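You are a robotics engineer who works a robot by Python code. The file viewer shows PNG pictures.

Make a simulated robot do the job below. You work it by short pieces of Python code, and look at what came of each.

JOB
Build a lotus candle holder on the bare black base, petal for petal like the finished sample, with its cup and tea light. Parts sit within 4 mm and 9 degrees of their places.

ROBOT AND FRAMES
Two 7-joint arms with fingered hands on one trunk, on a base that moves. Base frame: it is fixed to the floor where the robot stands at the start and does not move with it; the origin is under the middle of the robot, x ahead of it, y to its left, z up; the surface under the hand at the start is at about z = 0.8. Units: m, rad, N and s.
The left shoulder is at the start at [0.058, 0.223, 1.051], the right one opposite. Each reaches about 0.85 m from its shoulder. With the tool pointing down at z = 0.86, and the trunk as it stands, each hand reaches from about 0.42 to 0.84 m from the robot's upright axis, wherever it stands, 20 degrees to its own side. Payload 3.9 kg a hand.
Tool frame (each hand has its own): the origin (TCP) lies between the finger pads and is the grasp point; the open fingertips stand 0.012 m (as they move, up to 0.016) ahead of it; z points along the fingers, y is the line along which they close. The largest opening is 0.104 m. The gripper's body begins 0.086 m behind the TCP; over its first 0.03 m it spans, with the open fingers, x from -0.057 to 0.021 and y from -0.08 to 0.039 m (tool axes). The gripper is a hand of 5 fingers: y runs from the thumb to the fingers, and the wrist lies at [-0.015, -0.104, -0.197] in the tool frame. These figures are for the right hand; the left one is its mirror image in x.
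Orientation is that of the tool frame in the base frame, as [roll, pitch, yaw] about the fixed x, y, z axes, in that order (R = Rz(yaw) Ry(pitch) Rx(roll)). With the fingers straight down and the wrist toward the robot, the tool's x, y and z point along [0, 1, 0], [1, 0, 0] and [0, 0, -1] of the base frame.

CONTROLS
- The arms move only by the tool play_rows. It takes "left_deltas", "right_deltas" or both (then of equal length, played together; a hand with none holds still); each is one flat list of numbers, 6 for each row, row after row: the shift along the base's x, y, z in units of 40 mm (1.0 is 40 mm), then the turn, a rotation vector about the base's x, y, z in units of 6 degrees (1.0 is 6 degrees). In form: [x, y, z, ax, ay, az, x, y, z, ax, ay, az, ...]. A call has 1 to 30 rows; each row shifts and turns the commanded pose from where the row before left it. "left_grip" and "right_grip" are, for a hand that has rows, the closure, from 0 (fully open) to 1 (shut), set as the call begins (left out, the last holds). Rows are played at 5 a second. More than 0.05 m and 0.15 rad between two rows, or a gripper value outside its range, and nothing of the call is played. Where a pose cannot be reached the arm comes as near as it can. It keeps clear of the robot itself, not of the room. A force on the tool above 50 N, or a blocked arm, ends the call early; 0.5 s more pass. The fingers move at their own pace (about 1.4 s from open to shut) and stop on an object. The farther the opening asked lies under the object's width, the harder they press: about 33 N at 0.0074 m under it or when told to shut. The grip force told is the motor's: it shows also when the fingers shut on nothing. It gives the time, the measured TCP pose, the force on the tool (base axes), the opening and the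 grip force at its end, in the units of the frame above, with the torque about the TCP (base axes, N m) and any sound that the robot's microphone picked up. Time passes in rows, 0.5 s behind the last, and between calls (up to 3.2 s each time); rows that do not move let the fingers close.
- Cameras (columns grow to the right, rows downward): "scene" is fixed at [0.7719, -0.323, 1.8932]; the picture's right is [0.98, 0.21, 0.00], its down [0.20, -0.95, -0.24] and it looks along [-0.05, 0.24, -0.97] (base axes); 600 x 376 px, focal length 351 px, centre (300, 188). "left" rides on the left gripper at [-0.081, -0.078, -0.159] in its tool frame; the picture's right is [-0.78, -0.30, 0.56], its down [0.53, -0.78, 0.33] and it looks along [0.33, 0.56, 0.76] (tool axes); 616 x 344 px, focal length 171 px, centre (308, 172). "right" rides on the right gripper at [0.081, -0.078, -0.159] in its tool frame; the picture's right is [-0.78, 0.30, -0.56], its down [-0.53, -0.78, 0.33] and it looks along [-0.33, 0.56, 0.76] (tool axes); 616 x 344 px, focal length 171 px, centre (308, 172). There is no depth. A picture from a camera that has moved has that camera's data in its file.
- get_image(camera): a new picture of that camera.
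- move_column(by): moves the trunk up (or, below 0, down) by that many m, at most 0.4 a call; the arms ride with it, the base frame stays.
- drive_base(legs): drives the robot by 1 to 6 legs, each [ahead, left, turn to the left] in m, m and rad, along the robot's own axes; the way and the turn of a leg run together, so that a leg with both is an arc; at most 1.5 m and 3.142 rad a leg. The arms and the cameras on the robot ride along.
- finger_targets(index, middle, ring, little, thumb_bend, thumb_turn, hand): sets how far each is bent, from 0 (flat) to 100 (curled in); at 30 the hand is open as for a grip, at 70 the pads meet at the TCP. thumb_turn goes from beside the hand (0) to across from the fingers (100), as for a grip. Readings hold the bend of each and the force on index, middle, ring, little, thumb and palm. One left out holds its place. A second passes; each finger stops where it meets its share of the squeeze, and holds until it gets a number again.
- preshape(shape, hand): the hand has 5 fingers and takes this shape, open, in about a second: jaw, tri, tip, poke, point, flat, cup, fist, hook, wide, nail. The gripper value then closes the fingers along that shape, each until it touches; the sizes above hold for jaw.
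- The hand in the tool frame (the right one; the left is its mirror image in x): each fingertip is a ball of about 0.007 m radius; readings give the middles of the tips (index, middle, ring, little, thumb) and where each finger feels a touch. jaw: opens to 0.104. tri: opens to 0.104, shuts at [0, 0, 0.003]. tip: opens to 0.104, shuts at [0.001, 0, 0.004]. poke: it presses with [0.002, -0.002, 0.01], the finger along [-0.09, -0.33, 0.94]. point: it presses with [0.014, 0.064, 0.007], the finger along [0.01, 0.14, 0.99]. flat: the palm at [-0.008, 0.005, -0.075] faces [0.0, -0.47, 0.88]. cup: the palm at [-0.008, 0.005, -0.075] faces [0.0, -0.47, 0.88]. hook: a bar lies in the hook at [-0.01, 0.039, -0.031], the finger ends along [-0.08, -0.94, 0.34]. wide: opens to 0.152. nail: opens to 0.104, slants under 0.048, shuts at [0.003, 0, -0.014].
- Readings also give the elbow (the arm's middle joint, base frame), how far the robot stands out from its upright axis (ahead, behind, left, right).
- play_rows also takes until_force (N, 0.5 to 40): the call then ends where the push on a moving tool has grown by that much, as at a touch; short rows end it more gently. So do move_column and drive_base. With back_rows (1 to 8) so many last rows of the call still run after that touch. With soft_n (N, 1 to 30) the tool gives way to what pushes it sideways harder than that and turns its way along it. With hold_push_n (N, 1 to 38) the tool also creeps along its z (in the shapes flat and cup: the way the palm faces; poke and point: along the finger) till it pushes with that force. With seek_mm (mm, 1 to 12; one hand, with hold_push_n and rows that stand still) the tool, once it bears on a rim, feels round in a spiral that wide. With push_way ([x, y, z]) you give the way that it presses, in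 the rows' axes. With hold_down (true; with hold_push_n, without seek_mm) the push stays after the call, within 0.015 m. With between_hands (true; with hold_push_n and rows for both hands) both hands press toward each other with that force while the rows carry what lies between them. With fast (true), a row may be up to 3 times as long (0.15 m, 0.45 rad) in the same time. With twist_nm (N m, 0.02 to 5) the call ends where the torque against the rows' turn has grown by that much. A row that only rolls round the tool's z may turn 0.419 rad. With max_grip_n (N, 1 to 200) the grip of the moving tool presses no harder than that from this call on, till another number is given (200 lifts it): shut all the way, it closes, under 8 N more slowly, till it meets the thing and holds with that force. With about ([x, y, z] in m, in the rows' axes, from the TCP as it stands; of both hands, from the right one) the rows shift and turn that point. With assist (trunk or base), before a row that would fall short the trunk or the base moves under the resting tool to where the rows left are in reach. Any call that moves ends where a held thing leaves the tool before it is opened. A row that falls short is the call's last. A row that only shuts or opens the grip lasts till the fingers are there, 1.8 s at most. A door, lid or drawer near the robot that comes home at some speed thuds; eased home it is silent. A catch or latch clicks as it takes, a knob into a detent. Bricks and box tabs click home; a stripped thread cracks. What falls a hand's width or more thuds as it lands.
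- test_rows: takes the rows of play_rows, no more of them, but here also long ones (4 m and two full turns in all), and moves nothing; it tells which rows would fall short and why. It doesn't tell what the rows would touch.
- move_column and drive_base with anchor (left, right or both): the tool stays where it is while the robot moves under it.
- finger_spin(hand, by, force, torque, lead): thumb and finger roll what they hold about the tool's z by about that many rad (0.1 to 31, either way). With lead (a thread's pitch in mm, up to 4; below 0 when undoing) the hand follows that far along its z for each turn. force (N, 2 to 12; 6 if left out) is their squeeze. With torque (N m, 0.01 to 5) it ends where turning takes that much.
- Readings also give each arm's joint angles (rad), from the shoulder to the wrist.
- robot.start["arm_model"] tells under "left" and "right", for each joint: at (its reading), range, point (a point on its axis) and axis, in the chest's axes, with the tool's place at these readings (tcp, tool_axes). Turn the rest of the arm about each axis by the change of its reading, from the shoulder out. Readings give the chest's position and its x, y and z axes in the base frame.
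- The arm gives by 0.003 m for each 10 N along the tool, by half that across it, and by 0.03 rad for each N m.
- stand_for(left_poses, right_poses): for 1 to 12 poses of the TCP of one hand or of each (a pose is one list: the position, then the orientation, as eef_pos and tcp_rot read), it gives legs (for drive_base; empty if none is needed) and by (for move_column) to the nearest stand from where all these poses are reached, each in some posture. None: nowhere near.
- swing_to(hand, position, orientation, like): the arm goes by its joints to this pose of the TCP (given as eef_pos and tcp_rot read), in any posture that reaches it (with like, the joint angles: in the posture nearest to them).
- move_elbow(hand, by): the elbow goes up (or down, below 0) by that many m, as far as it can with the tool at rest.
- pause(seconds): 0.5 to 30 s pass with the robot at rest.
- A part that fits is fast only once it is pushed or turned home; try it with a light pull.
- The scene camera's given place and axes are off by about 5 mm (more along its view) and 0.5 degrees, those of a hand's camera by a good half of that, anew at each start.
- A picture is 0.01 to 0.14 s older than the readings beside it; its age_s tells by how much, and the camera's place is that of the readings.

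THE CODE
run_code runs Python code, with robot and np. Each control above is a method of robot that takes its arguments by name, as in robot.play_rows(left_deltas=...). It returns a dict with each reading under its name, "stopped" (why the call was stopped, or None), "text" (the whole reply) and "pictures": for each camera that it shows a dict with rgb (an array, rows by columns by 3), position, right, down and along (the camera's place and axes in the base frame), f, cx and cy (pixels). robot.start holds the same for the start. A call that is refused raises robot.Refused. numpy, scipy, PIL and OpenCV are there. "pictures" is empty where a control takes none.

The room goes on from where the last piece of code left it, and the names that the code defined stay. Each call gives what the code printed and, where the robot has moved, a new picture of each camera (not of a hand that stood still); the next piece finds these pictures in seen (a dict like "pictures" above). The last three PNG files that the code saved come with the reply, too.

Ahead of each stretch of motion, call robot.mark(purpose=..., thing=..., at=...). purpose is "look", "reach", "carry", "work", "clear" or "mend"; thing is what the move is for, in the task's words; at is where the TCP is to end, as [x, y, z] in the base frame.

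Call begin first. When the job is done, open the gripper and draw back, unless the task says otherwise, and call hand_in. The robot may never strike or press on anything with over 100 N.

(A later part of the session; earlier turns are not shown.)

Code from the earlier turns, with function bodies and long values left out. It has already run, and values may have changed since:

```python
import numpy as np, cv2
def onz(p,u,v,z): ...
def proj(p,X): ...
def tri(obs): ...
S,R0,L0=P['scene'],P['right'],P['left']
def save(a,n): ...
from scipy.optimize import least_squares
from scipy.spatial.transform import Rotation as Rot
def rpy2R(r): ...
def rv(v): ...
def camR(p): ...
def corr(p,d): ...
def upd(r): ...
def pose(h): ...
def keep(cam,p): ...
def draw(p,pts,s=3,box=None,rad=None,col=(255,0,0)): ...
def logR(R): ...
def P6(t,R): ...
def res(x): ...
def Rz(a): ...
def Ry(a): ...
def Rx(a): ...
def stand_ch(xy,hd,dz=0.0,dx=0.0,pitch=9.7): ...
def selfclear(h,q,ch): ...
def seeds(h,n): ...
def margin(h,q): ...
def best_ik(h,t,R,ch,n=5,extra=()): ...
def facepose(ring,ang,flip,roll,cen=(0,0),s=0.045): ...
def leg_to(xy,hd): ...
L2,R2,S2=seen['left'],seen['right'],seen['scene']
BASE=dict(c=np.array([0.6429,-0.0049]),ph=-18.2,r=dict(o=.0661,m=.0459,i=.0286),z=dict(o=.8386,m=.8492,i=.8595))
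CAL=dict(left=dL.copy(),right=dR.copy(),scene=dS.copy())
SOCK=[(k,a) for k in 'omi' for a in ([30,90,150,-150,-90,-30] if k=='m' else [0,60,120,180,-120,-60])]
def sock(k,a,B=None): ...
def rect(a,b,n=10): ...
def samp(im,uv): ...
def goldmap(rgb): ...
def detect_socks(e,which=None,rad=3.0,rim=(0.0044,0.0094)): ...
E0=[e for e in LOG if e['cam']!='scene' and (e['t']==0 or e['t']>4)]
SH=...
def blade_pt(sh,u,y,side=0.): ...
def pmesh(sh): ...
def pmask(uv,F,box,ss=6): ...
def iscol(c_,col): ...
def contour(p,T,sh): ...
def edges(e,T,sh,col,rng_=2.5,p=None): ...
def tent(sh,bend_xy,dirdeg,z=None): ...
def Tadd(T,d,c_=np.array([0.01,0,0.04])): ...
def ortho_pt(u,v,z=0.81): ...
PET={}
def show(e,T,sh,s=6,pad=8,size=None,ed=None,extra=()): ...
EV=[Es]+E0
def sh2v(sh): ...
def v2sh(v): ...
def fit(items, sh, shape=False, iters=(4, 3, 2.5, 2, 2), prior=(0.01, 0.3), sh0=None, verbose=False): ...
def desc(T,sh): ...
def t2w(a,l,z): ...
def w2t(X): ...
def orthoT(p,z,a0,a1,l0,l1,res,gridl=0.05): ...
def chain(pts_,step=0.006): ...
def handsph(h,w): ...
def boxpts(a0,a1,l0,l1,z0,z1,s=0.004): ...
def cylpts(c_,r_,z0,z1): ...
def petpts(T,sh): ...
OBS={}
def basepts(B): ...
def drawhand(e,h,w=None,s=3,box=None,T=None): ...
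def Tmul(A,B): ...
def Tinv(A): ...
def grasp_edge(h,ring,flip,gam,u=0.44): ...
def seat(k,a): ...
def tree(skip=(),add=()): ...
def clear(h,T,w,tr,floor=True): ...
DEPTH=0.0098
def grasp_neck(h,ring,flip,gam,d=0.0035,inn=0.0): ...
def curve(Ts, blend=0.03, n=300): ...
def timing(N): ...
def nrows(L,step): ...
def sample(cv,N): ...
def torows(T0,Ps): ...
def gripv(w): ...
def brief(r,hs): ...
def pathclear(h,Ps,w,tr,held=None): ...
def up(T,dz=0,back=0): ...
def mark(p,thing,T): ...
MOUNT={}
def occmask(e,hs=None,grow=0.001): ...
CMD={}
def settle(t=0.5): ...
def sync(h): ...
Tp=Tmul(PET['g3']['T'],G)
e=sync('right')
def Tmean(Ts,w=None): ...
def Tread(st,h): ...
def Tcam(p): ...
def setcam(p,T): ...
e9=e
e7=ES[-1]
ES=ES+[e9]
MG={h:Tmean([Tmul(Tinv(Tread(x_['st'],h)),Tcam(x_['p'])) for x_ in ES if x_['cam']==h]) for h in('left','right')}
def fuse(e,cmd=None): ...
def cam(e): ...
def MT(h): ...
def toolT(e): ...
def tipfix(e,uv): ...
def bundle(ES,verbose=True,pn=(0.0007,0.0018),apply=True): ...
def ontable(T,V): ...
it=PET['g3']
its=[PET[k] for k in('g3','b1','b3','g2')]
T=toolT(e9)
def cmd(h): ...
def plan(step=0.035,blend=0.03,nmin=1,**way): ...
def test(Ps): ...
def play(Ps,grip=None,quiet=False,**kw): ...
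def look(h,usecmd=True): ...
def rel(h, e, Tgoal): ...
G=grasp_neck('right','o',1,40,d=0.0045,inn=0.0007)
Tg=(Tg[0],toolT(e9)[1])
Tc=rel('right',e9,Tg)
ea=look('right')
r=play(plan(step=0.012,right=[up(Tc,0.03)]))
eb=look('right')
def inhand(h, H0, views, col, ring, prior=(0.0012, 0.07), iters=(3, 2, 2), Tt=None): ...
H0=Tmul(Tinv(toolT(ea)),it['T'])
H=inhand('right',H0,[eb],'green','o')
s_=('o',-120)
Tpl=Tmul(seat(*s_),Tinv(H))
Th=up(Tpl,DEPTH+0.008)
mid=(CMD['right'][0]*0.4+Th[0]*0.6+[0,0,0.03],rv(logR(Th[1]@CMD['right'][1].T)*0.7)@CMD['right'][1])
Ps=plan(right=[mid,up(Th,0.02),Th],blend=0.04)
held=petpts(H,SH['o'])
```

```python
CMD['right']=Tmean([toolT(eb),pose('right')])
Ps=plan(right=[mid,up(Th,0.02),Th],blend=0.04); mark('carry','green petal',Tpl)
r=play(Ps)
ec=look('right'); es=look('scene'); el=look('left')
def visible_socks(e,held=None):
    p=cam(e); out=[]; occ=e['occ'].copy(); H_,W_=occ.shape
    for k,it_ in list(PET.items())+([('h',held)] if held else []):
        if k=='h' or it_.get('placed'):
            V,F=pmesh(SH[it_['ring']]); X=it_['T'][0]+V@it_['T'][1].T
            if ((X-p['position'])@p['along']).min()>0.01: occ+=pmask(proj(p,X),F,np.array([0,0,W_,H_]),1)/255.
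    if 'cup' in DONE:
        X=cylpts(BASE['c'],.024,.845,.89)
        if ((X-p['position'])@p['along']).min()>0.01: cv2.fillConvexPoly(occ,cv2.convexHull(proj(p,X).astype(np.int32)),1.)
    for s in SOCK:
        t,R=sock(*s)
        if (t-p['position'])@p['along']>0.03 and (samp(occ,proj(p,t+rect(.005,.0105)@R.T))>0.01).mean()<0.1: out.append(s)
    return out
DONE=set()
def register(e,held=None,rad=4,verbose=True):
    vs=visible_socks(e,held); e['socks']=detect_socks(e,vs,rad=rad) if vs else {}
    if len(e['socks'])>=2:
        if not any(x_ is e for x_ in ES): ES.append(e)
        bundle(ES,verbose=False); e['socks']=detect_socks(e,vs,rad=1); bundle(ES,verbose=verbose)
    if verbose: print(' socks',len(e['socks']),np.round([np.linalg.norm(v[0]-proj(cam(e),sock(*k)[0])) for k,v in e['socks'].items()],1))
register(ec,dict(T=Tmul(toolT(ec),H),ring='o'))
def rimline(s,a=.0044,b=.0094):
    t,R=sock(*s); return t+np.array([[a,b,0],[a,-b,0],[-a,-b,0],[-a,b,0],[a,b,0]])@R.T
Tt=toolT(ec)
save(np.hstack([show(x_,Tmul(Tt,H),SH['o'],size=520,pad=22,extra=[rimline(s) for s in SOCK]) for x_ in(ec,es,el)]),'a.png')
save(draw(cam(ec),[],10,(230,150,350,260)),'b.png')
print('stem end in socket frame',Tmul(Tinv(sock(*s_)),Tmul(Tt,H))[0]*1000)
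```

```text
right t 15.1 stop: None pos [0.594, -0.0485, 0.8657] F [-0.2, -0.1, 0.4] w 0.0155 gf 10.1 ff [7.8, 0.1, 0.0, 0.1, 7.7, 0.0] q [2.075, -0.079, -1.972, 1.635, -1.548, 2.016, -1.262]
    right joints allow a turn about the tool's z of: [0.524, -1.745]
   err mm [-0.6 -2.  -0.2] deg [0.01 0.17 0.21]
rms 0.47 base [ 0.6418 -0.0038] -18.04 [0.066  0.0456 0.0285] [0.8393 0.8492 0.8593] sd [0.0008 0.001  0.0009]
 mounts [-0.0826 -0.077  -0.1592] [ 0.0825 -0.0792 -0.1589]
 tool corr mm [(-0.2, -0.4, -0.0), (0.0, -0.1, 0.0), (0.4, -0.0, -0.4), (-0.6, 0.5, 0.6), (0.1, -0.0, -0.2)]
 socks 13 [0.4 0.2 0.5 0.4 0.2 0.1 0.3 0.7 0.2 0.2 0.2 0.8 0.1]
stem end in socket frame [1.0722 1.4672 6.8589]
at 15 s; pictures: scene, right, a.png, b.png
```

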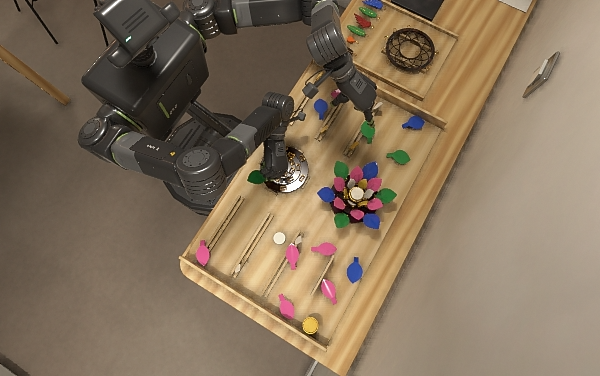

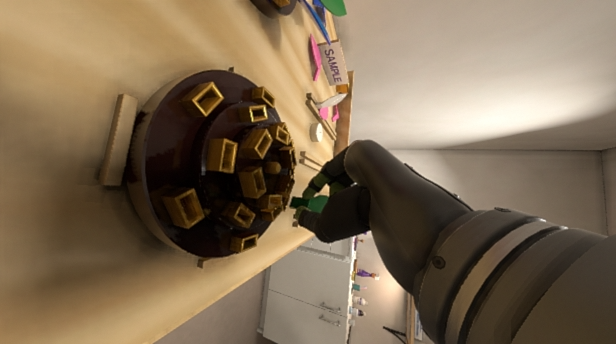

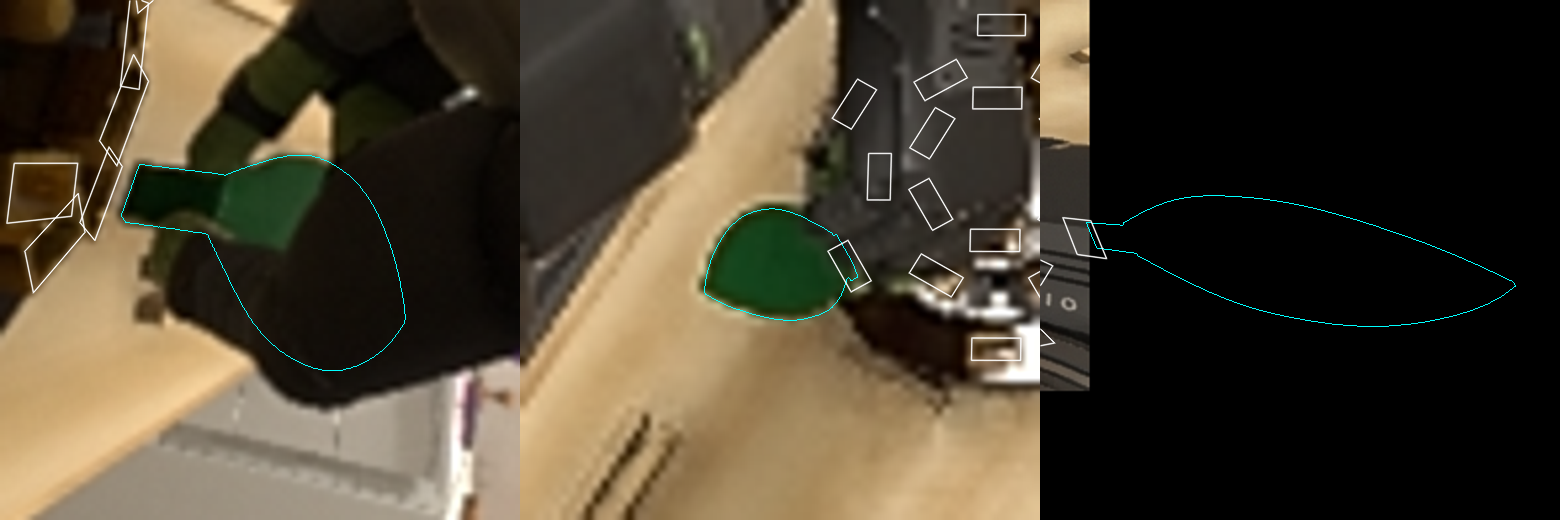

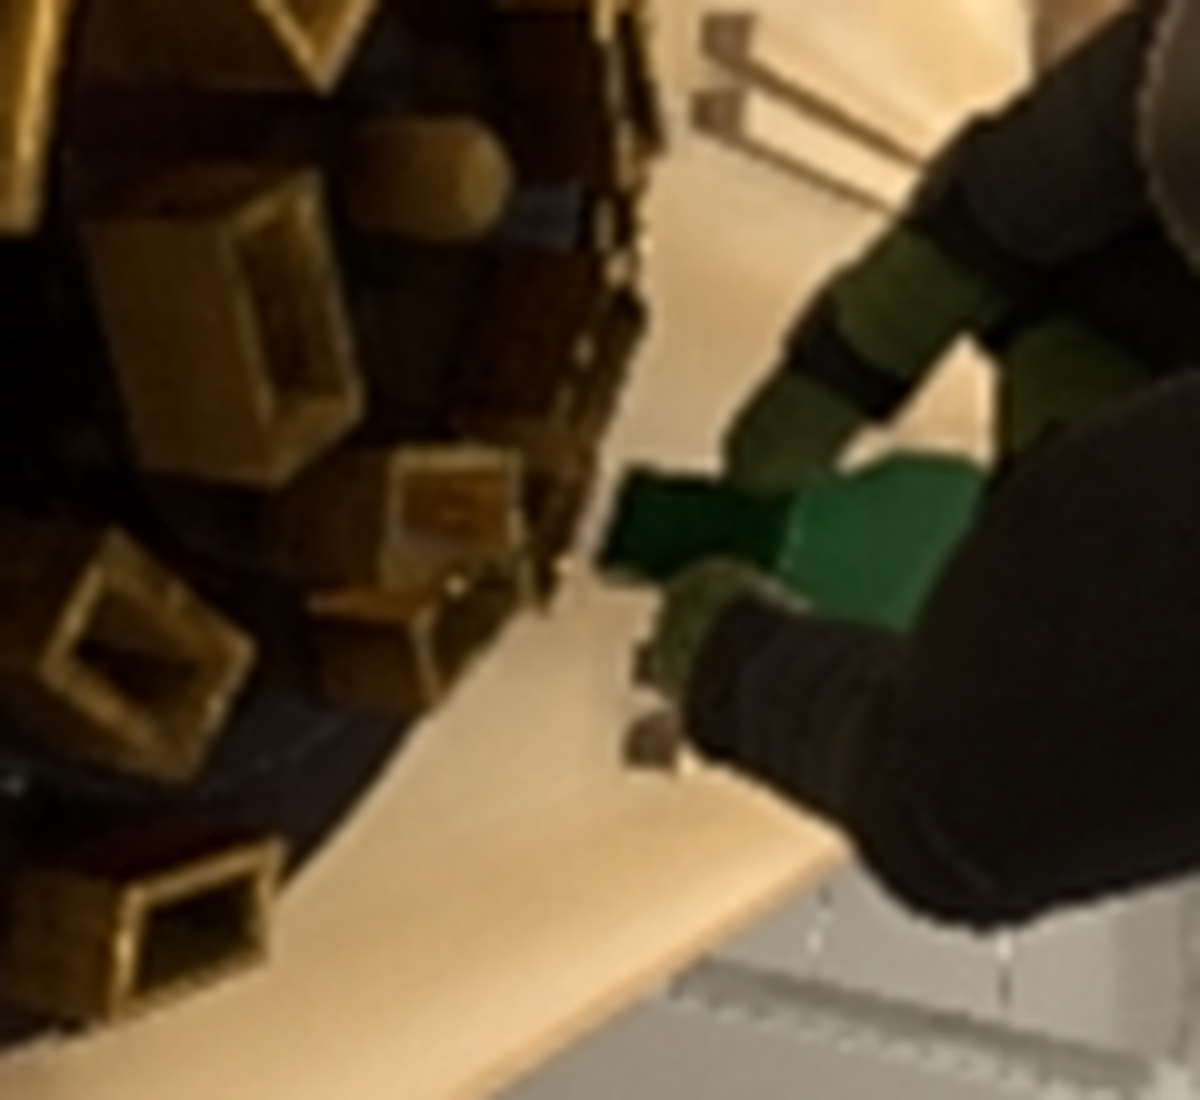

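```python
ec['occ']=occmask(ec,grow=-0.001); es['nodark']=True
H=inhand('right',H,[eb,ec,es],'green','o',Tt=toolT(ec),prior=(0.0008,0.05))
E_=Tmul(Tinv(sock(*s_)),Tmul(toolT(ec),H)); print(E_[0]*1000,np.degrees(logR(E_[1])))
CMD['right']=toolT(ec)
Tpl=Tmul(seat(*s_),Tinv(H))
mark('work','green petal',Tpl)
Ps=dict(right=[up(Tpl,DEPTH+0.005),up(Tpl,DEPTH+0.003)]+[up(Tpl,z) for z in np.arange(DEPTH+0.001,0.001,-0.002)])
r=play(Ps,until_force=3)
ed_=look('right',False); register(ed_,dict(T=Tmul(toolT(ed_),H),ring='o'))
E_=Tmul(Tinv(sock(*s_)),Tmul(toolT(ed_),H)); print(E_[0]*1000,np.degrees(logR(E_[1])))
es=look('scene')
save(np.hstack([show(x_,Tmul(toolT(ed_),H),SH['o'],size=750,pad=14,extra=[rimline(s_)]) for x_ in(ed_,es)]),'a.png')
```

```text
in hand: neck [ 0.7 -0.1  4.2] rot change (petal axes) [-0.5 -0.3 -0.8] [13, 4, 28] rms 0.46 sd deg [1.5 1.  0.7]
[0.9255 1.117  6.8762] [-0.5807 -0.2964 -0.5573]
right t 17.0 stop: None pos [0.5939, -0.0461, 0.8522] F [0.5, -0.4, -0.1] w 0.0148 gf 10.7 ff [8.0, 0.0, 0.0, 0.0, 8.0, 0.0] q [2.051, -0.093, -1.991, 1.641, -1.569, 2.002, -1.237]
    right joints allow a turn about the tool's z of: [0.524, -1.745]
   err mm [-0.4  0.4  0.3] deg [-0.32  0.14 -0.13]
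rms 0.55 base [ 0.6415 -0.0037] -18.02 [0.066  0.0456 0.0285] [0.8392 0.849  0.8591] sd [0.0008 0.0009 0.0008]
 mounts [-0.0825 -0.0773 -0.1594] [ 0.0822 -0.0792 -0.159 ]
 tool corr mm [(0.0, -0.1, 0.0), (0.3, 0.1, -0.4), (-0.6, 0.5, 0.5), (-0.0, 0.2, -0.3), (0.5, -0.4, 0.3)]
 socks 11 [0.4 0.2 0.6 0.3 0.3 0.3 0.4 0.2 0.1 0.7 1. ]
[ 0.6542  0.1975 -7.0342] [ 0.132 -0.224 -0.067]
at 17 s; pictures: scene, right, a.png
```

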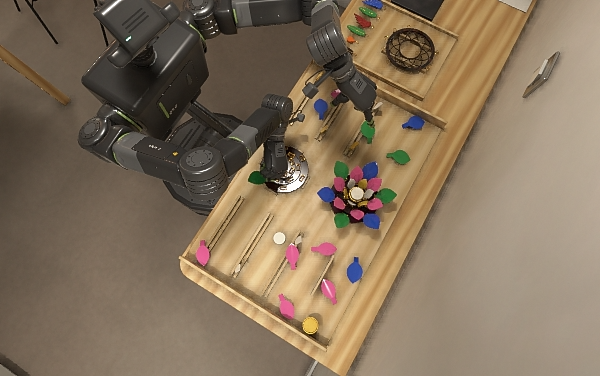

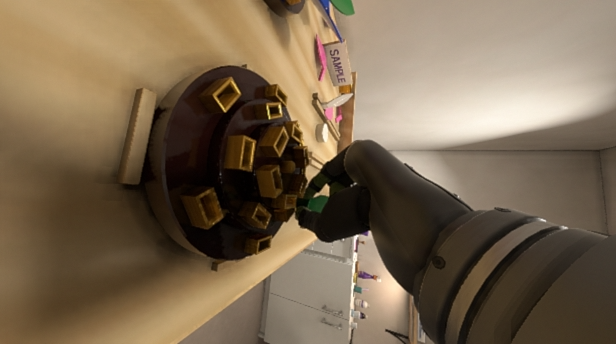

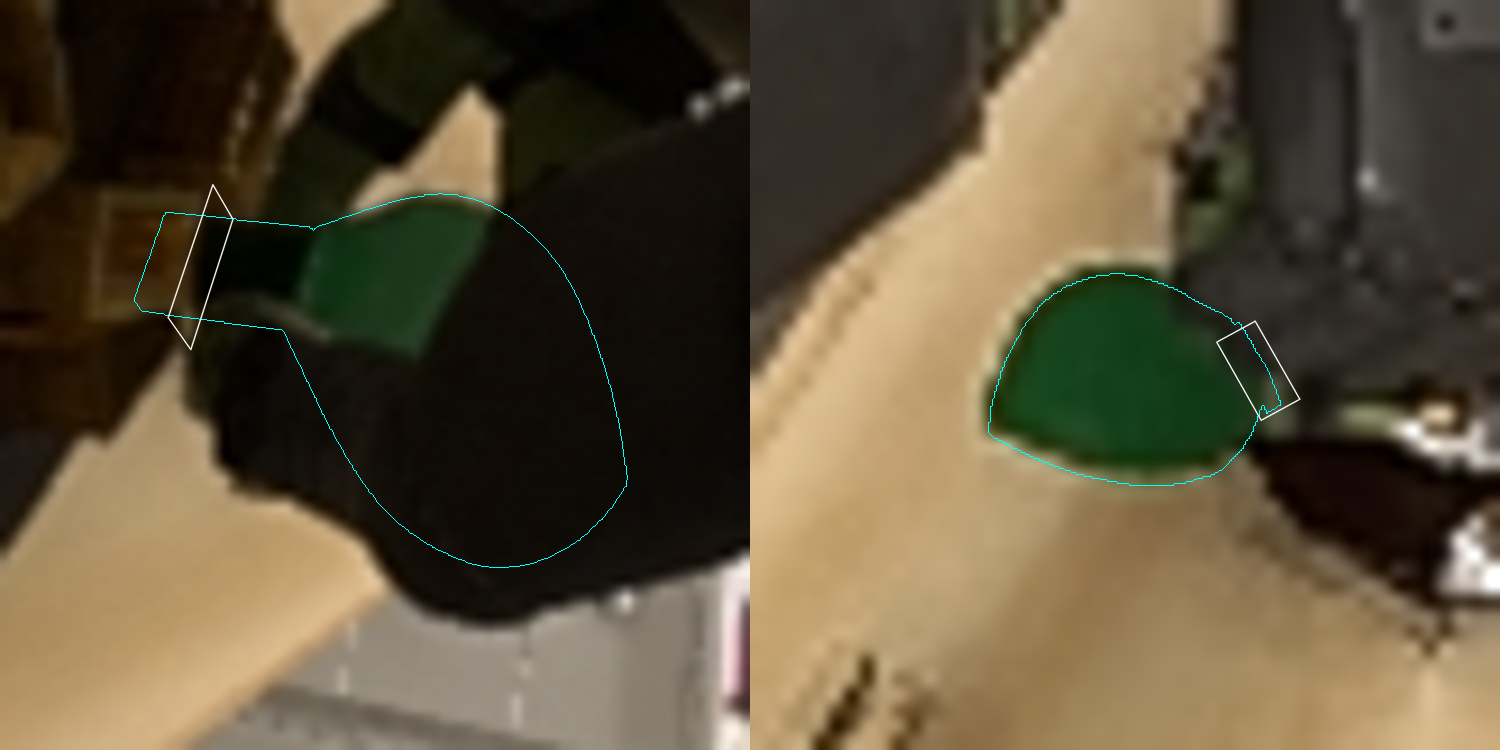

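```python
T=CMD['right']
r=play(dict(right=[up(T,-z) for z in np.arange(0.001,0.0071,0.001)]),until_force=4)
r=settle(); print(r['right_force'],r['right_moment'],r['right_eef_pos'])
ed_=look('right',False); register(ed_,dict(T=Tmul(toolT(ed_),H),ring='o'),verbose=False)
E_=Tmul(Tinv(sock(*s_)),Tmul(toolT(ed_),H)); print(E_[0]*1000,np.degrees(logR(E_[1])))
es=look('scene')
save(np.hstack([show(x_,Tmul(toolT(ed_),H),SH['o'],size=750,pad=14,extra=[rimline(s_)]) for x_ in(ed_,es)]),'a.png')
```

```text
right t 19.1 stop: stopped in row 7 (right hand): the force on the tool changed by as much as was asked; the commanded pose now lies on the row's line, as far along as the tool got pos [0.5933, -0.0466, 0.848] F [1.1, 0.1, 1.5] w 0.0149 gf 10.0 ff [8.7, 0.0, 0.0, 0.0, 8.0, 0.0] q [2.007, -0.091, -1.986, 1.63, -1.602, 2.012, -1.236]
    right joints allow a turn about the tool's z of: [0.524, -1.745] | stopped in row 7 (right hand): the force on the tool changed by as much as was asked; the commanded pose now lies on the row's line, as far along as the tool got
   err mm [-1.  -0.1  3.1] deg [-0.32  0.14 -0.13]
[1.1, -0.8, 1.7] [0.0, 0.01, 0.01] [0.5933, -0.0467, 0.8481]
[  0.3602   0.0952 -11.5662] [ 0.1181 -0.2252 -0.0249]
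at 20 s; pictures: scene, right, a.png
```

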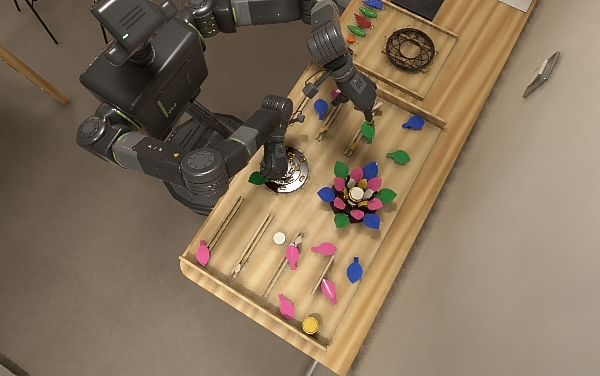

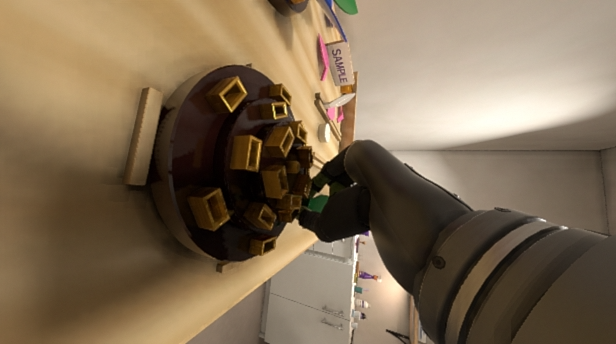

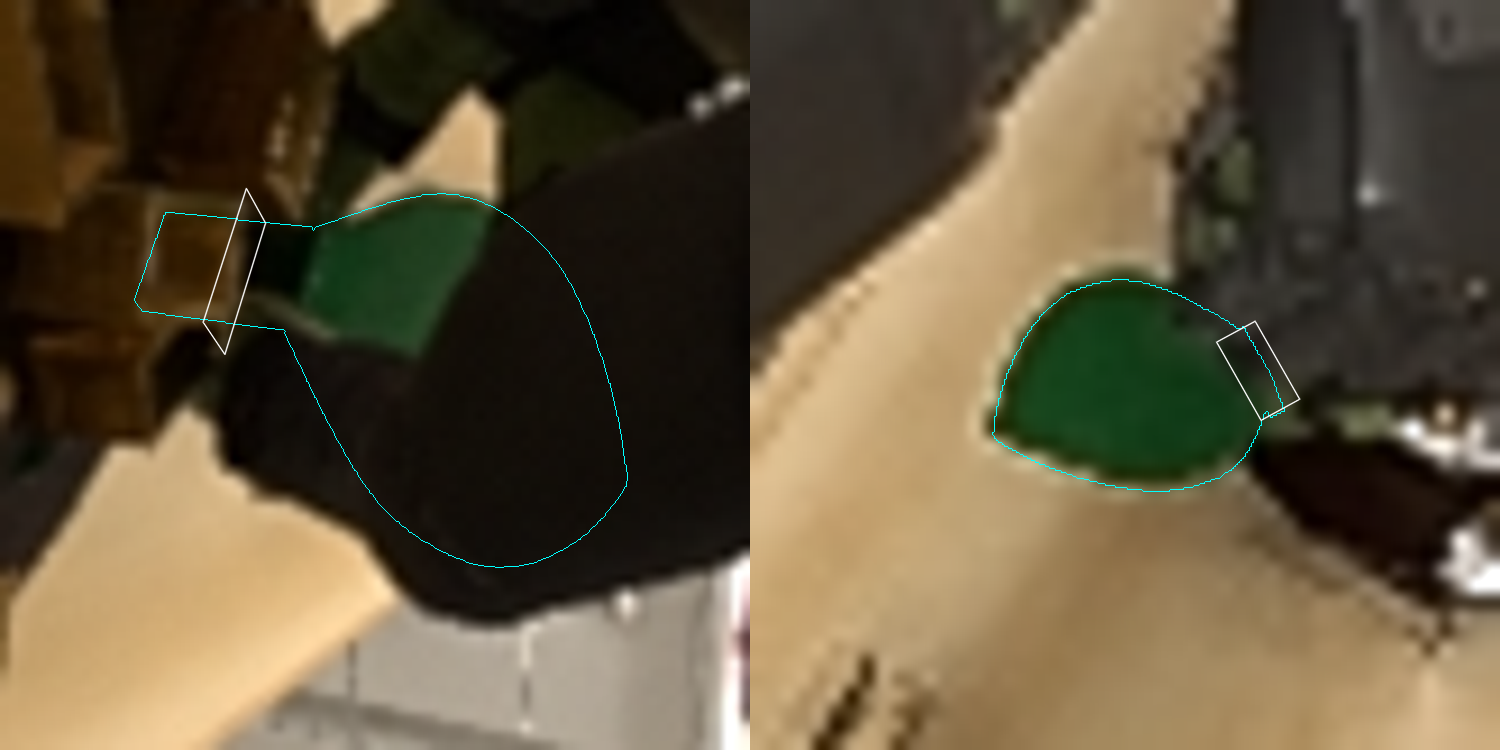

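```python
T=CMD['right']; mark('clear','green petal',up(T,0.02,0.04))
r=play(dict(right=[T]),grip=dict(right=0.024),quiet=True); print(r['right_width'],r['right_force'])
r=play(plan(step=0.015,right=[up(T,0.002,0.012),up(T,0.025,0.04)]))
ee=look('right'); es=look('scene')
it=PET['g3']; it['T']=seat(*s_); it['placed']=s_; it['con']=None
register(ee)
ee['nodark']=False
it['views']=[ee,es]; fit([it],SH['o'],iters=(3,2,2),prior=(0.003,0.08)); E_=Tmul(Tinv(sock(*s_)),it['T']); print(E_[0]*1000,np.degrees(logR(E_[1])),it['n'],it['sd'])
save(np.hstack([show(x_,it['T'],SH['o'],size=750,pad=14,extra=[rimline(s_)]) for x_ in(ee,es)]),'a.png')
```

```text
0.0217 [0.1, -0.2, -0.5]
right t 23.0 stop: None pos [0.6125, -0.0283, 0.9034] F [-1.1, 0.1, -0.3] w 0.0217 gf 0.0 ff [0.1, 0.1, 0.0, 0.0, 0.0, 0.1] q [2.145, -0.145, -1.962, 1.525, -1.506, 2.021, -1.354]
    right joints allow a turn about the tool's z of: [0.349, -1.745]
   err mm [ 1.2  0.8 -0.7] deg [ 0.04 -0.04 -0.  ]
rms 0.61 base [ 0.6414 -0.0036] -18.02 [0.066  0.0456 0.0285] [0.8393 0.8492 0.8592] sd [0.0007 0.0009 0.0007]
 mounts [-0.0824 -0.0774 -0.1594] [ 0.0821 -0.0793 -0.1591]
 tool corr mm [(0.3, 0.2, -0.5), (-0.7, 0.6, 0.5), (-0.1, 0.3, -0.3), (0.4, -0.3, 0.3), (0.4, -0.2, -0.2), (0.0, 0.0, 0.2)]
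 socks 14 [0.1 0.2 0.7 0.3 0.1 0.1 0.1 0.  0.9 0.2 0.  0.1 0.1 0.3]
[ -0.0926  -1.5757 -10.2213] [-3.0724  3.0963 -2.2382] [39, 33] [0.0004 0.0005 0.0005 0.0161 0.0193 0.0148]
at 23 s; pictures: scene, right, a.png
```

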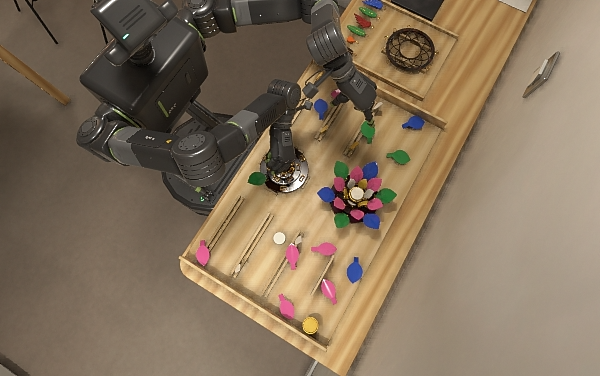

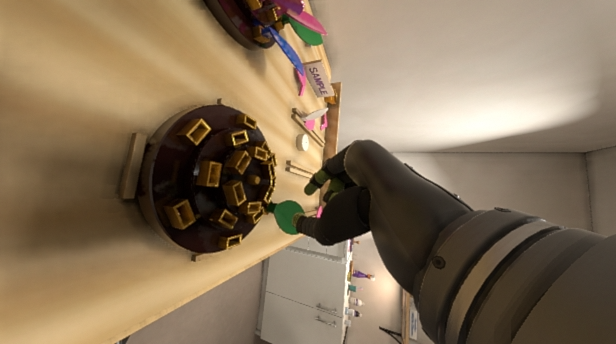

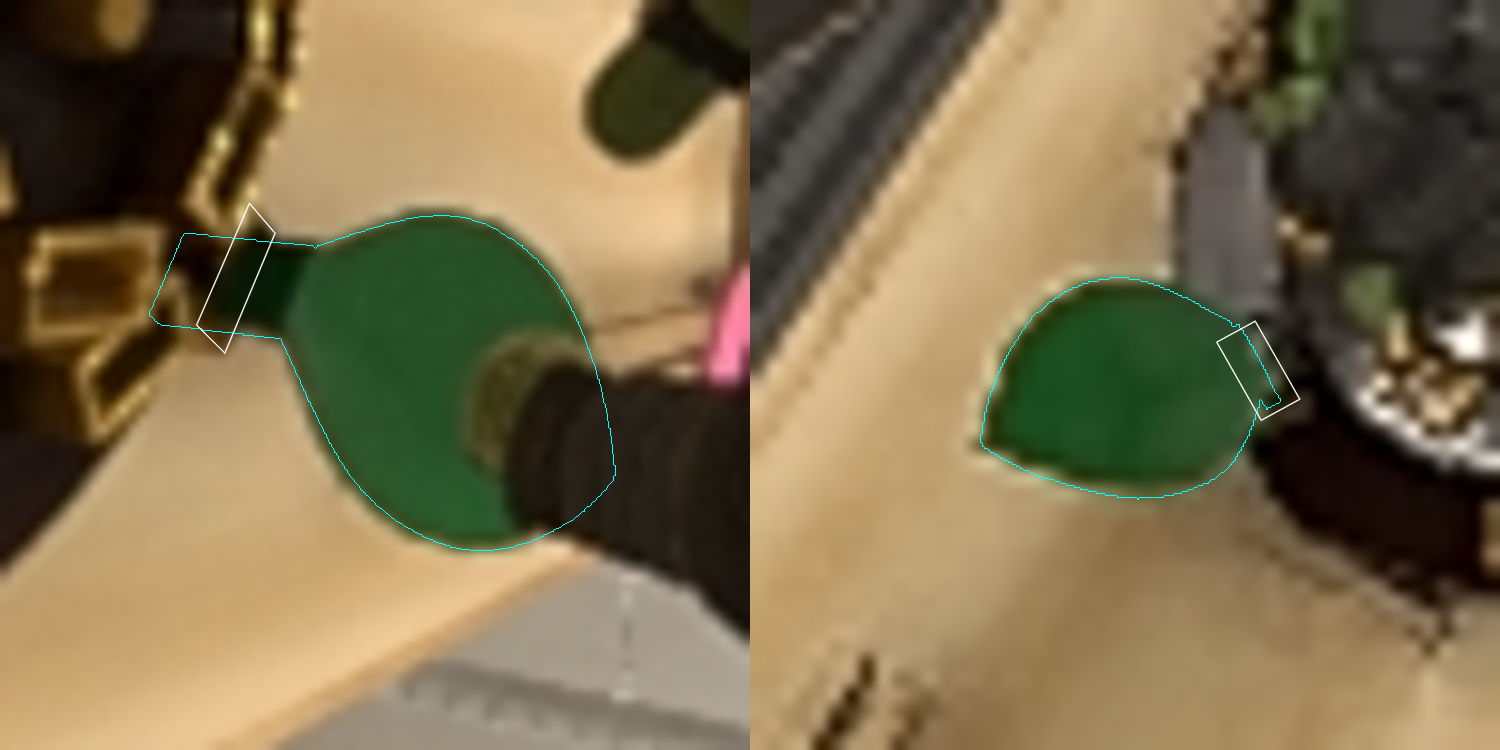

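```python
DEPTH=0.0105
OBS['base']=basepts(BASE); OBS['racks']=np.vstack([boxpts(a-.01,a+.01,s*.143,s*.365,.815,.819) for a in(-.068,.04,.148) for s in(1,-1)])
for k,it in PET.items():
    if it['ring']!='i' and not it.get('placed'): fit([it],SH[it['ring']],iters=(2,))
def q_(h,Ts):
    r=robot.stand_for(**{h+'_poses':[P6(*T) for T in Ts]}); return r['text'].replace('\n',' ')
for k,h,f,gam,s in(('b1','left',0,24,('o',180)),('g1','left',1,38,('o',120)),('g1','left',1,38,('o',0)),('g2','left',1,42,('o',0)),('g2','left',1,42,('o',120)),('b2','left',1,42,('o',60)),('b3','right',1,40,('o',-60)),
   ('p4','right',1,44,('m',30)),('p5','right',0,32,('m',150)),('p6','right',1,44,('m',-30)),('p2','right',1,38,('m',-90)),('p3','right',0,30,('m',90)),('p1','left',0,28,('m',-150))):
    G=grasp_neck(h,s[0],f,gam,d=0.0045); A=Tmul(PET[k]['T'],G); B=Tmul(seat(*s),G)
    print(k,s,'pick:',q_(h,[A]),'| place:',q_(h,[B]),'| both:',q_(h,[A,B]))
```

```text
b1 ('o', 180) pick: legs: [] by: 0.0 | place: legs: [] by: 0.1 | both: legs: [[0.0, -0.075, 0.0]] by: 0.0
g1 ('o', 120) pick: legs: [] by: 0.0 | place: legs: [[0.0, 0.0, -0.262]] by: 0.1 | both: legs: [[0.0, 0.0, -0.262]] by: 0.1
g1 ('o', 0) pick: legs: [] by: 0.0 | place: legs: [] by: 0.1 | both: legs: [[0.0, -0.075, 0.0]] by: 0.0
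g2 ('o', 0) pick: legs: [[0.0, 0.15, 0.0], [0.0, 0.0, -0.524]] by: -0.1 | place: legs: [] by: 0.1 | both: legs: [[0.0, 0.225, 0.0], [0.0, 0.0, -1.047]] by: 0.0
g2 ('o', 120) pick: legs: [[0.0, 0.15, 0.0], [0.0, 0.0, -0.524]] by: -0.1 | place: legs: [[0.0, 0.0, -0.262]] by: 0.1 | both: legs: [[0.0, 0.0, -0.524]] by: -0.1
b2 ('o', 60) pick: legs: [[0.0, 0.15, 0.0], [0.0, 0.0, -0.524]] by: -0.1 | place: legs: [] by: 0.0 | both: legs: [[0.0, 0.15, 0.0], [0.0, 0.0, -1.047]] by: 0.0
b3 ('o', -60) pick: legs: [[0.0, 0.0, 0.524]] by: -0.1 | place: legs: [] by: 0.0 | both: legs: [[0.0, -0.075, 0.0], [0.0, 0.0, 0.524]] by: -0.1
p4 ('m', 30) pick: legs: [[0.0, -0.15, 0.0], [0.0, 0.0, 1.047]] by: -0.1 | place: legs: [] by: 0.0 | both: legs: [[0.0, -0.075, 0.0], [0.0, 0.0, 0.524]] by: -0.1
p5 ('m', 150) pick: legs: [[0.0, 0.0, 0.524]] by: -0.1 | place: legs: [] by: 0.0 | both: legs: [[0.0, 0.0, 0.262]] by: -0.1
p6 ('m', -30) pick: legs: [[0.0, -0.15, 0.0], [0.0, 0.0, 0.524]] by: -0.1 | place: legs: [] by: 0.0 | both: legs: [[0.0, -0.15, 0.0], [0.0, 0.0, 0.524]] by: -0.1
p2 ('m', -90) pick: legs: [] by: 0.0 | place: legs: [] by: 0.0 | both: legs: [] by: 0.0
p3 ('m', 90) pick: legs: [] by: 0.0 | place: legs: [] by: 0.0 | both: legs: [] by: 0.0
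p1 ('m', -150) pick: legs: [] by: 0.0 | place: legs: [] by: 0.1 | both: legs: [] by: 0.1
at 23 s; pictures: scene
```

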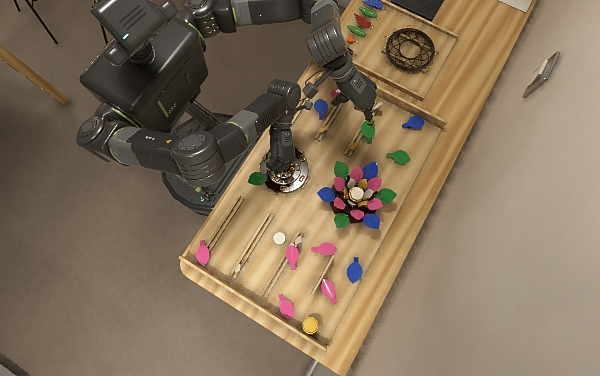

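```python
def gam_(p,g=0.6): q=dict(p); q['rgb']=(255*(p['rgb']/255.)**g).astype(np.uint8); return q
save(np.vstack([draw(gam_(R0),[],4,(0,0,340,344))]),'a.png')
save(np.vstack([draw(gam_(L0),[],3.5,(200,190,616,344)),draw(gam_(R2),[],3.5,(0,180,416,344)),draw(gam_(e9['p']),[],3.5,(0,250,416,344))]),'b.png')
for z in(0.15,0.25,0.3):
    print(z,[np.round(onz(S,u,v,z)[:2],3) for u,v in((222,170),(218,150),(195,131),(215,205),(195,228),(170,235),(125,126))])
```

```text
0.15 [array([0.265, 0.112]), array([0.216, 0.214]), array([0.068, 0.292]), array([ 0.279, -0.075]), array([ 0.213, -0.208]), array([ 0.101, -0.267]), array([-0.307,  0.241])]
0.25 [array([0.295, 0.087]), array([0.248, 0.183]), array([0.108, 0.257]), array([ 0.307, -0.089]), array([ 0.245, -0.215]), array([ 0.139, -0.271]), array([-0.245,  0.209])]
0.3 [array([0.309, 0.074]), array([0.264, 0.167]), array([0.128, 0.239]), array([ 0.321, -0.096]), array([ 0.261, -0.218]), array([ 0.159, -0.272]), array([-0.214,  0.193])]
at 23 s; pictures: a.png, b.png
```

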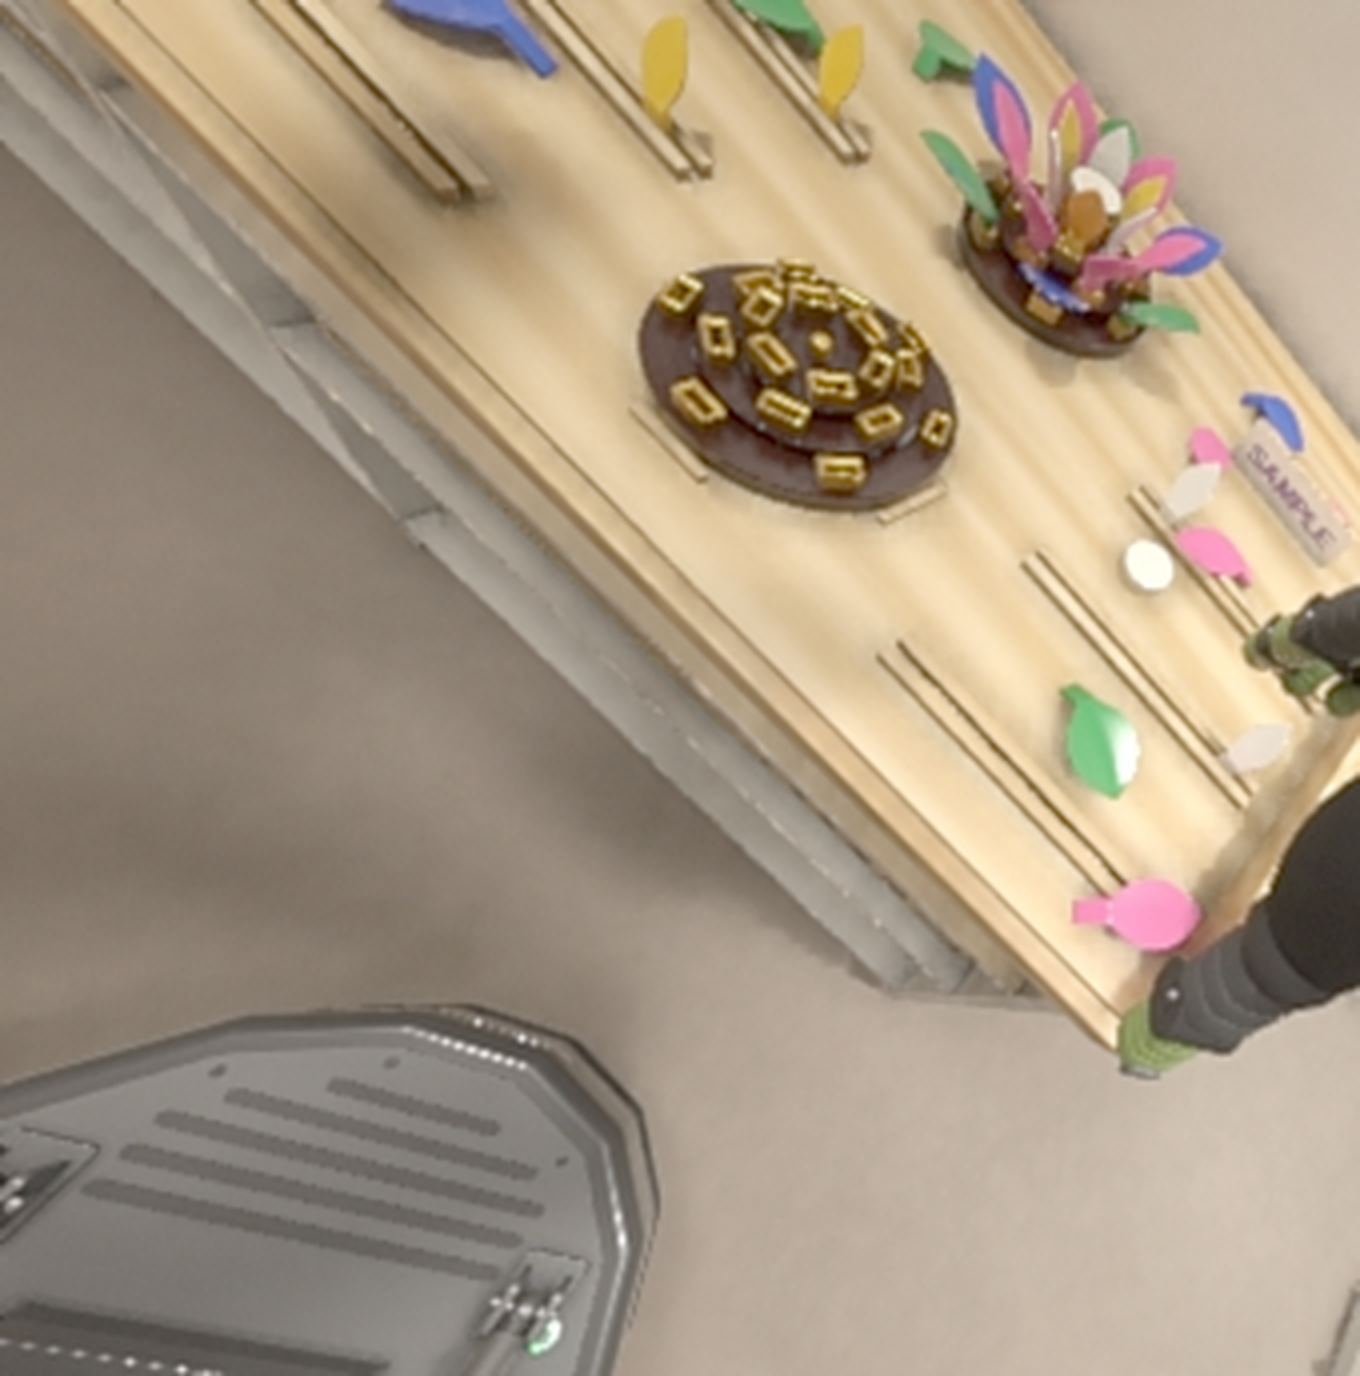

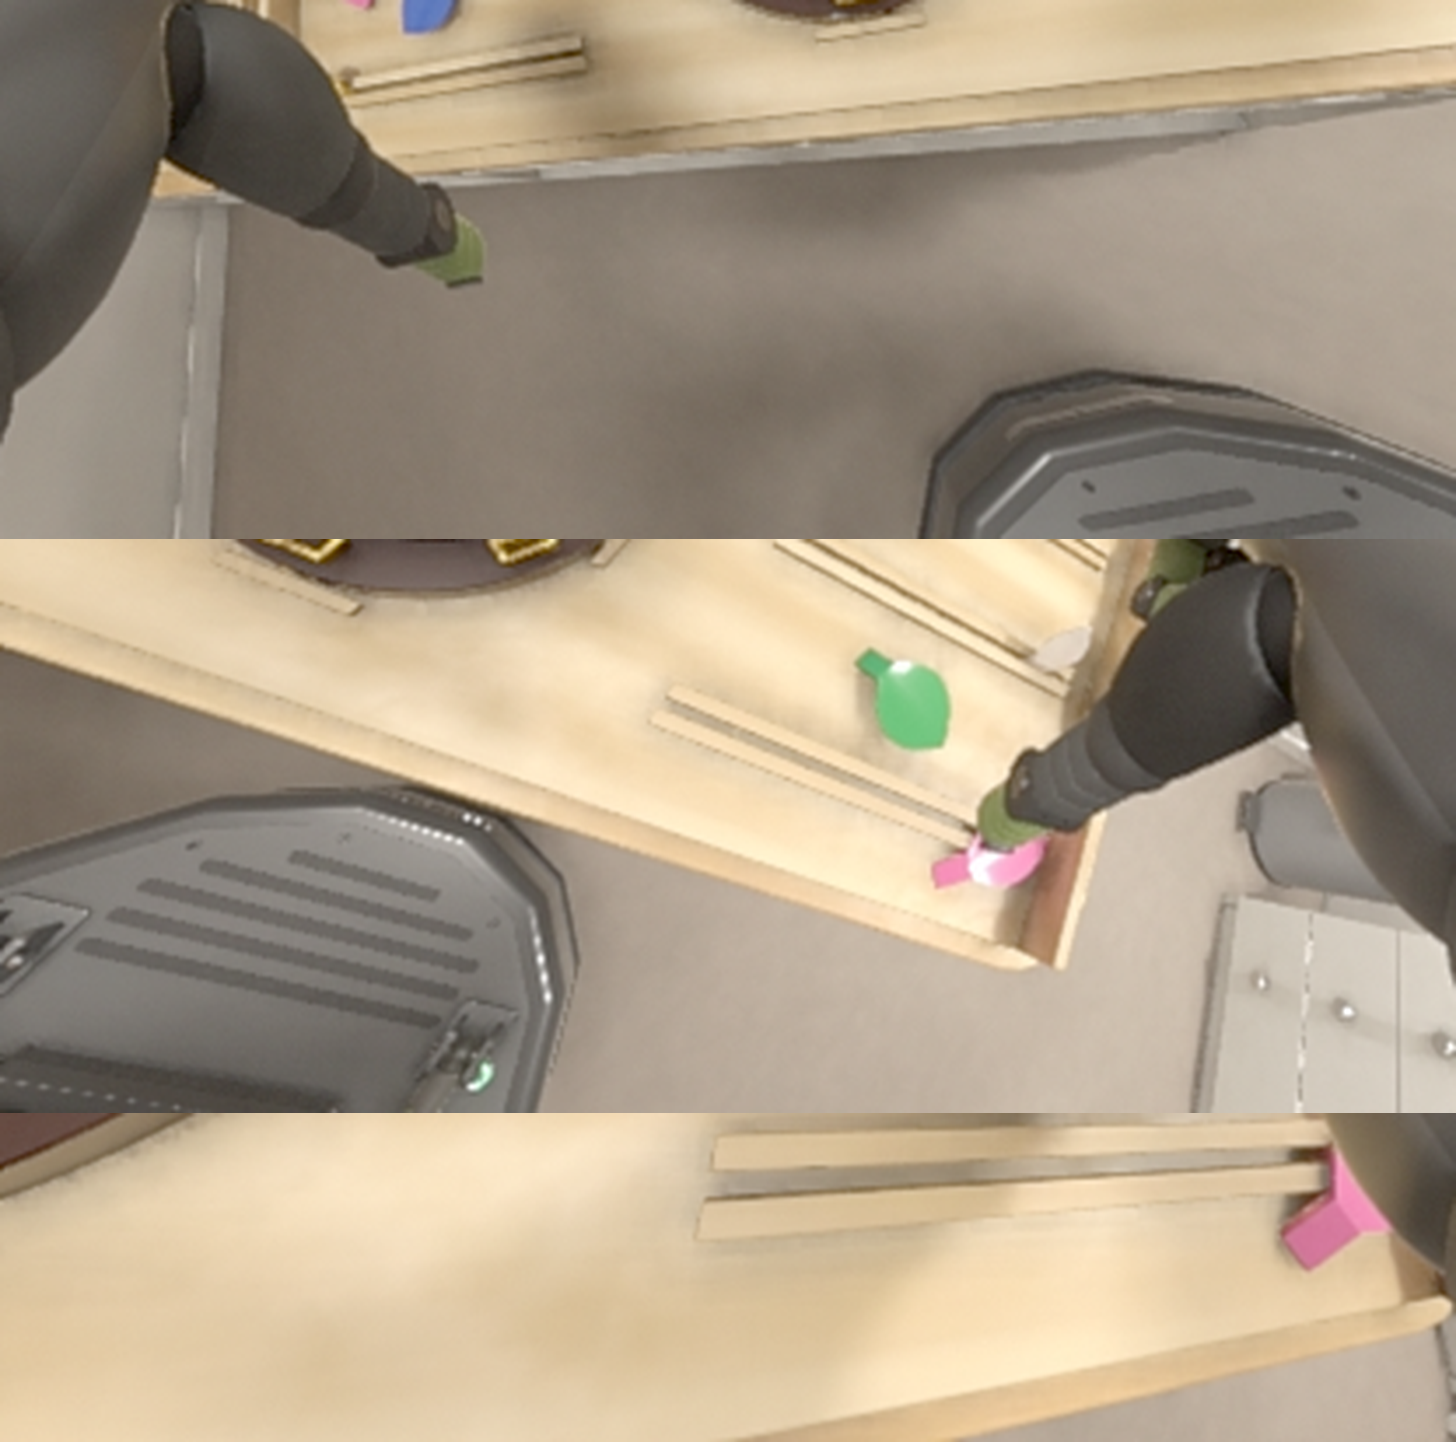

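```python
pR=cam(E0[0]); pL=cam(E0[1]); print(E0[0]['cam'],E0[1]['cam'])
print('door corner',w2t(tri([(pR,415/4,535/4),(pL,200+540/3.5,190+175/3.5)])[0]))
for z in(0,0.05,0.1,0.15):
    print(z,[np.round(w2t(onz(pR,u/4,v/4,z))[:2],3) for u,v in((0,145),(415,540),(895,990))],[np.round(w2t(onz(pL,200+u/3.5,190+v/3.5,z))[:2],3) for u,v in((450,187),(1000,148))])
for z in(0.03,0.1,0.2):
    print(z,'R',[np.round(onz(pR,u/4,v/4,z)[:2],3) for u,v in((0,1085),(240,1015),(470,1005),(580,1050),(645,1120),(660,1210))],'L',[np.round(onz(pL,200+u/3.5,190+v/3.5,z)[:2],3) for u,v in((920,530),(930,455),(995,395),(1095,370),(1245,388),(1450,470))])
for z in(0.2,0.25,0.3,0.35): print('top',z,[np.round(onz(pR,u/4,v/4,z)[:2],3) for u,v in((218,1070),(392,1062),(560,1162))],[np.round(onz(pL,200+u/3.5,190+v/3.5,z)[:2],3) for u,v in((1088,485),(1352,492))])
```

```text
right left
door corner [-0.1023  0.4819 -0.0098]
0 [array([-0.111,  1.063]), array([-0.11 ,  0.471]), array([-0.102, -0.389])] [array([-0.11 ,  0.675]), array([-0.111, -0.184])]
0.05 [array([-0.116,  1.009]), array([-0.115,  0.441]), array([-0.107, -0.382])] [array([-0.112,  0.649]), array([-0.113, -0.175])]
0.1 [array([-0.12 ,  0.955]), array([-0.119,  0.412]), array([-0.112, -0.375])] [array([-0.114,  0.623]), array([-0.115, -0.165])]
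0.15 [array([-0.125,  0.901]), array([-0.124,  0.383]), array([-0.118, -0.369])] [array([-0.117,  0.597]), array([-0.117, -0.156])]
0.03 R [array([0.1  , 0.298]), array([0.19 , 0.211]), array([0.254, 0.063]), array([ 0.247, -0.054]), array([ 0.204, -0.157]), array([ 0.132, -0.226])] L [array([0.145, 0.21 ]), array([0.207, 0.152]), array([0.246, 0.049]), array([ 0.246, -0.057]), array([ 0.204, -0.16 ]), array([ 0.119, -0.242])]
0.1 R [array([0.115, 0.271]), array([0.2  , 0.189]), array([0.26 , 0.051]), array([ 0.253, -0.06 ]), array([ 0.213, -0.156]), array([ 0.145, -0.221])] L [array([0.166, 0.203]), array([0.225, 0.149]), array([0.261, 0.051]), array([ 0.261, -0.048]), array([ 0.222, -0.146]), array([ 0.142, -0.222])]
0.2 R [array([0.137, 0.232]), array([0.214, 0.158]), array([0.269, 0.032]), array([ 0.263, -0.068]), array([ 0.226, -0.156]), array([ 0.165, -0.215])] L [array([0.196, 0.193]), array([0.25 , 0.143]), array([0.283, 0.055]), array([ 0.283, -0.036]), array([ 0.247, -0.124]), array([ 0.174, -0.194])]
top 0.2 [array([0.178, 0.14 ]), array([0.213, 0.049]), array([ 0.179, -0.115])] [array([0.205, 0.034]), array([ 0.171, -0.131])]
top 0.25 [array([0.187, 0.125]), array([0.221, 0.038]), array([ 0.188, -0.117])] [array([0.22 , 0.037]), array([ 0.188, -0.12 ])]
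top 0.3 [array([0.196, 0.11 ]), array([0.228, 0.028]), array([ 0.197, -0.119])] [array([0.235, 0.04 ]), array([ 0.204, -0.109])]
top 0.35 [array([0.205, 0.096]), array([0.235, 0.018]), array([ 0.206, -0.12 ])] [array([0.249, 0.042]), array([ 0.22 , -0.098])]
at 23 s; pictures: none, as the robot has not moved
```

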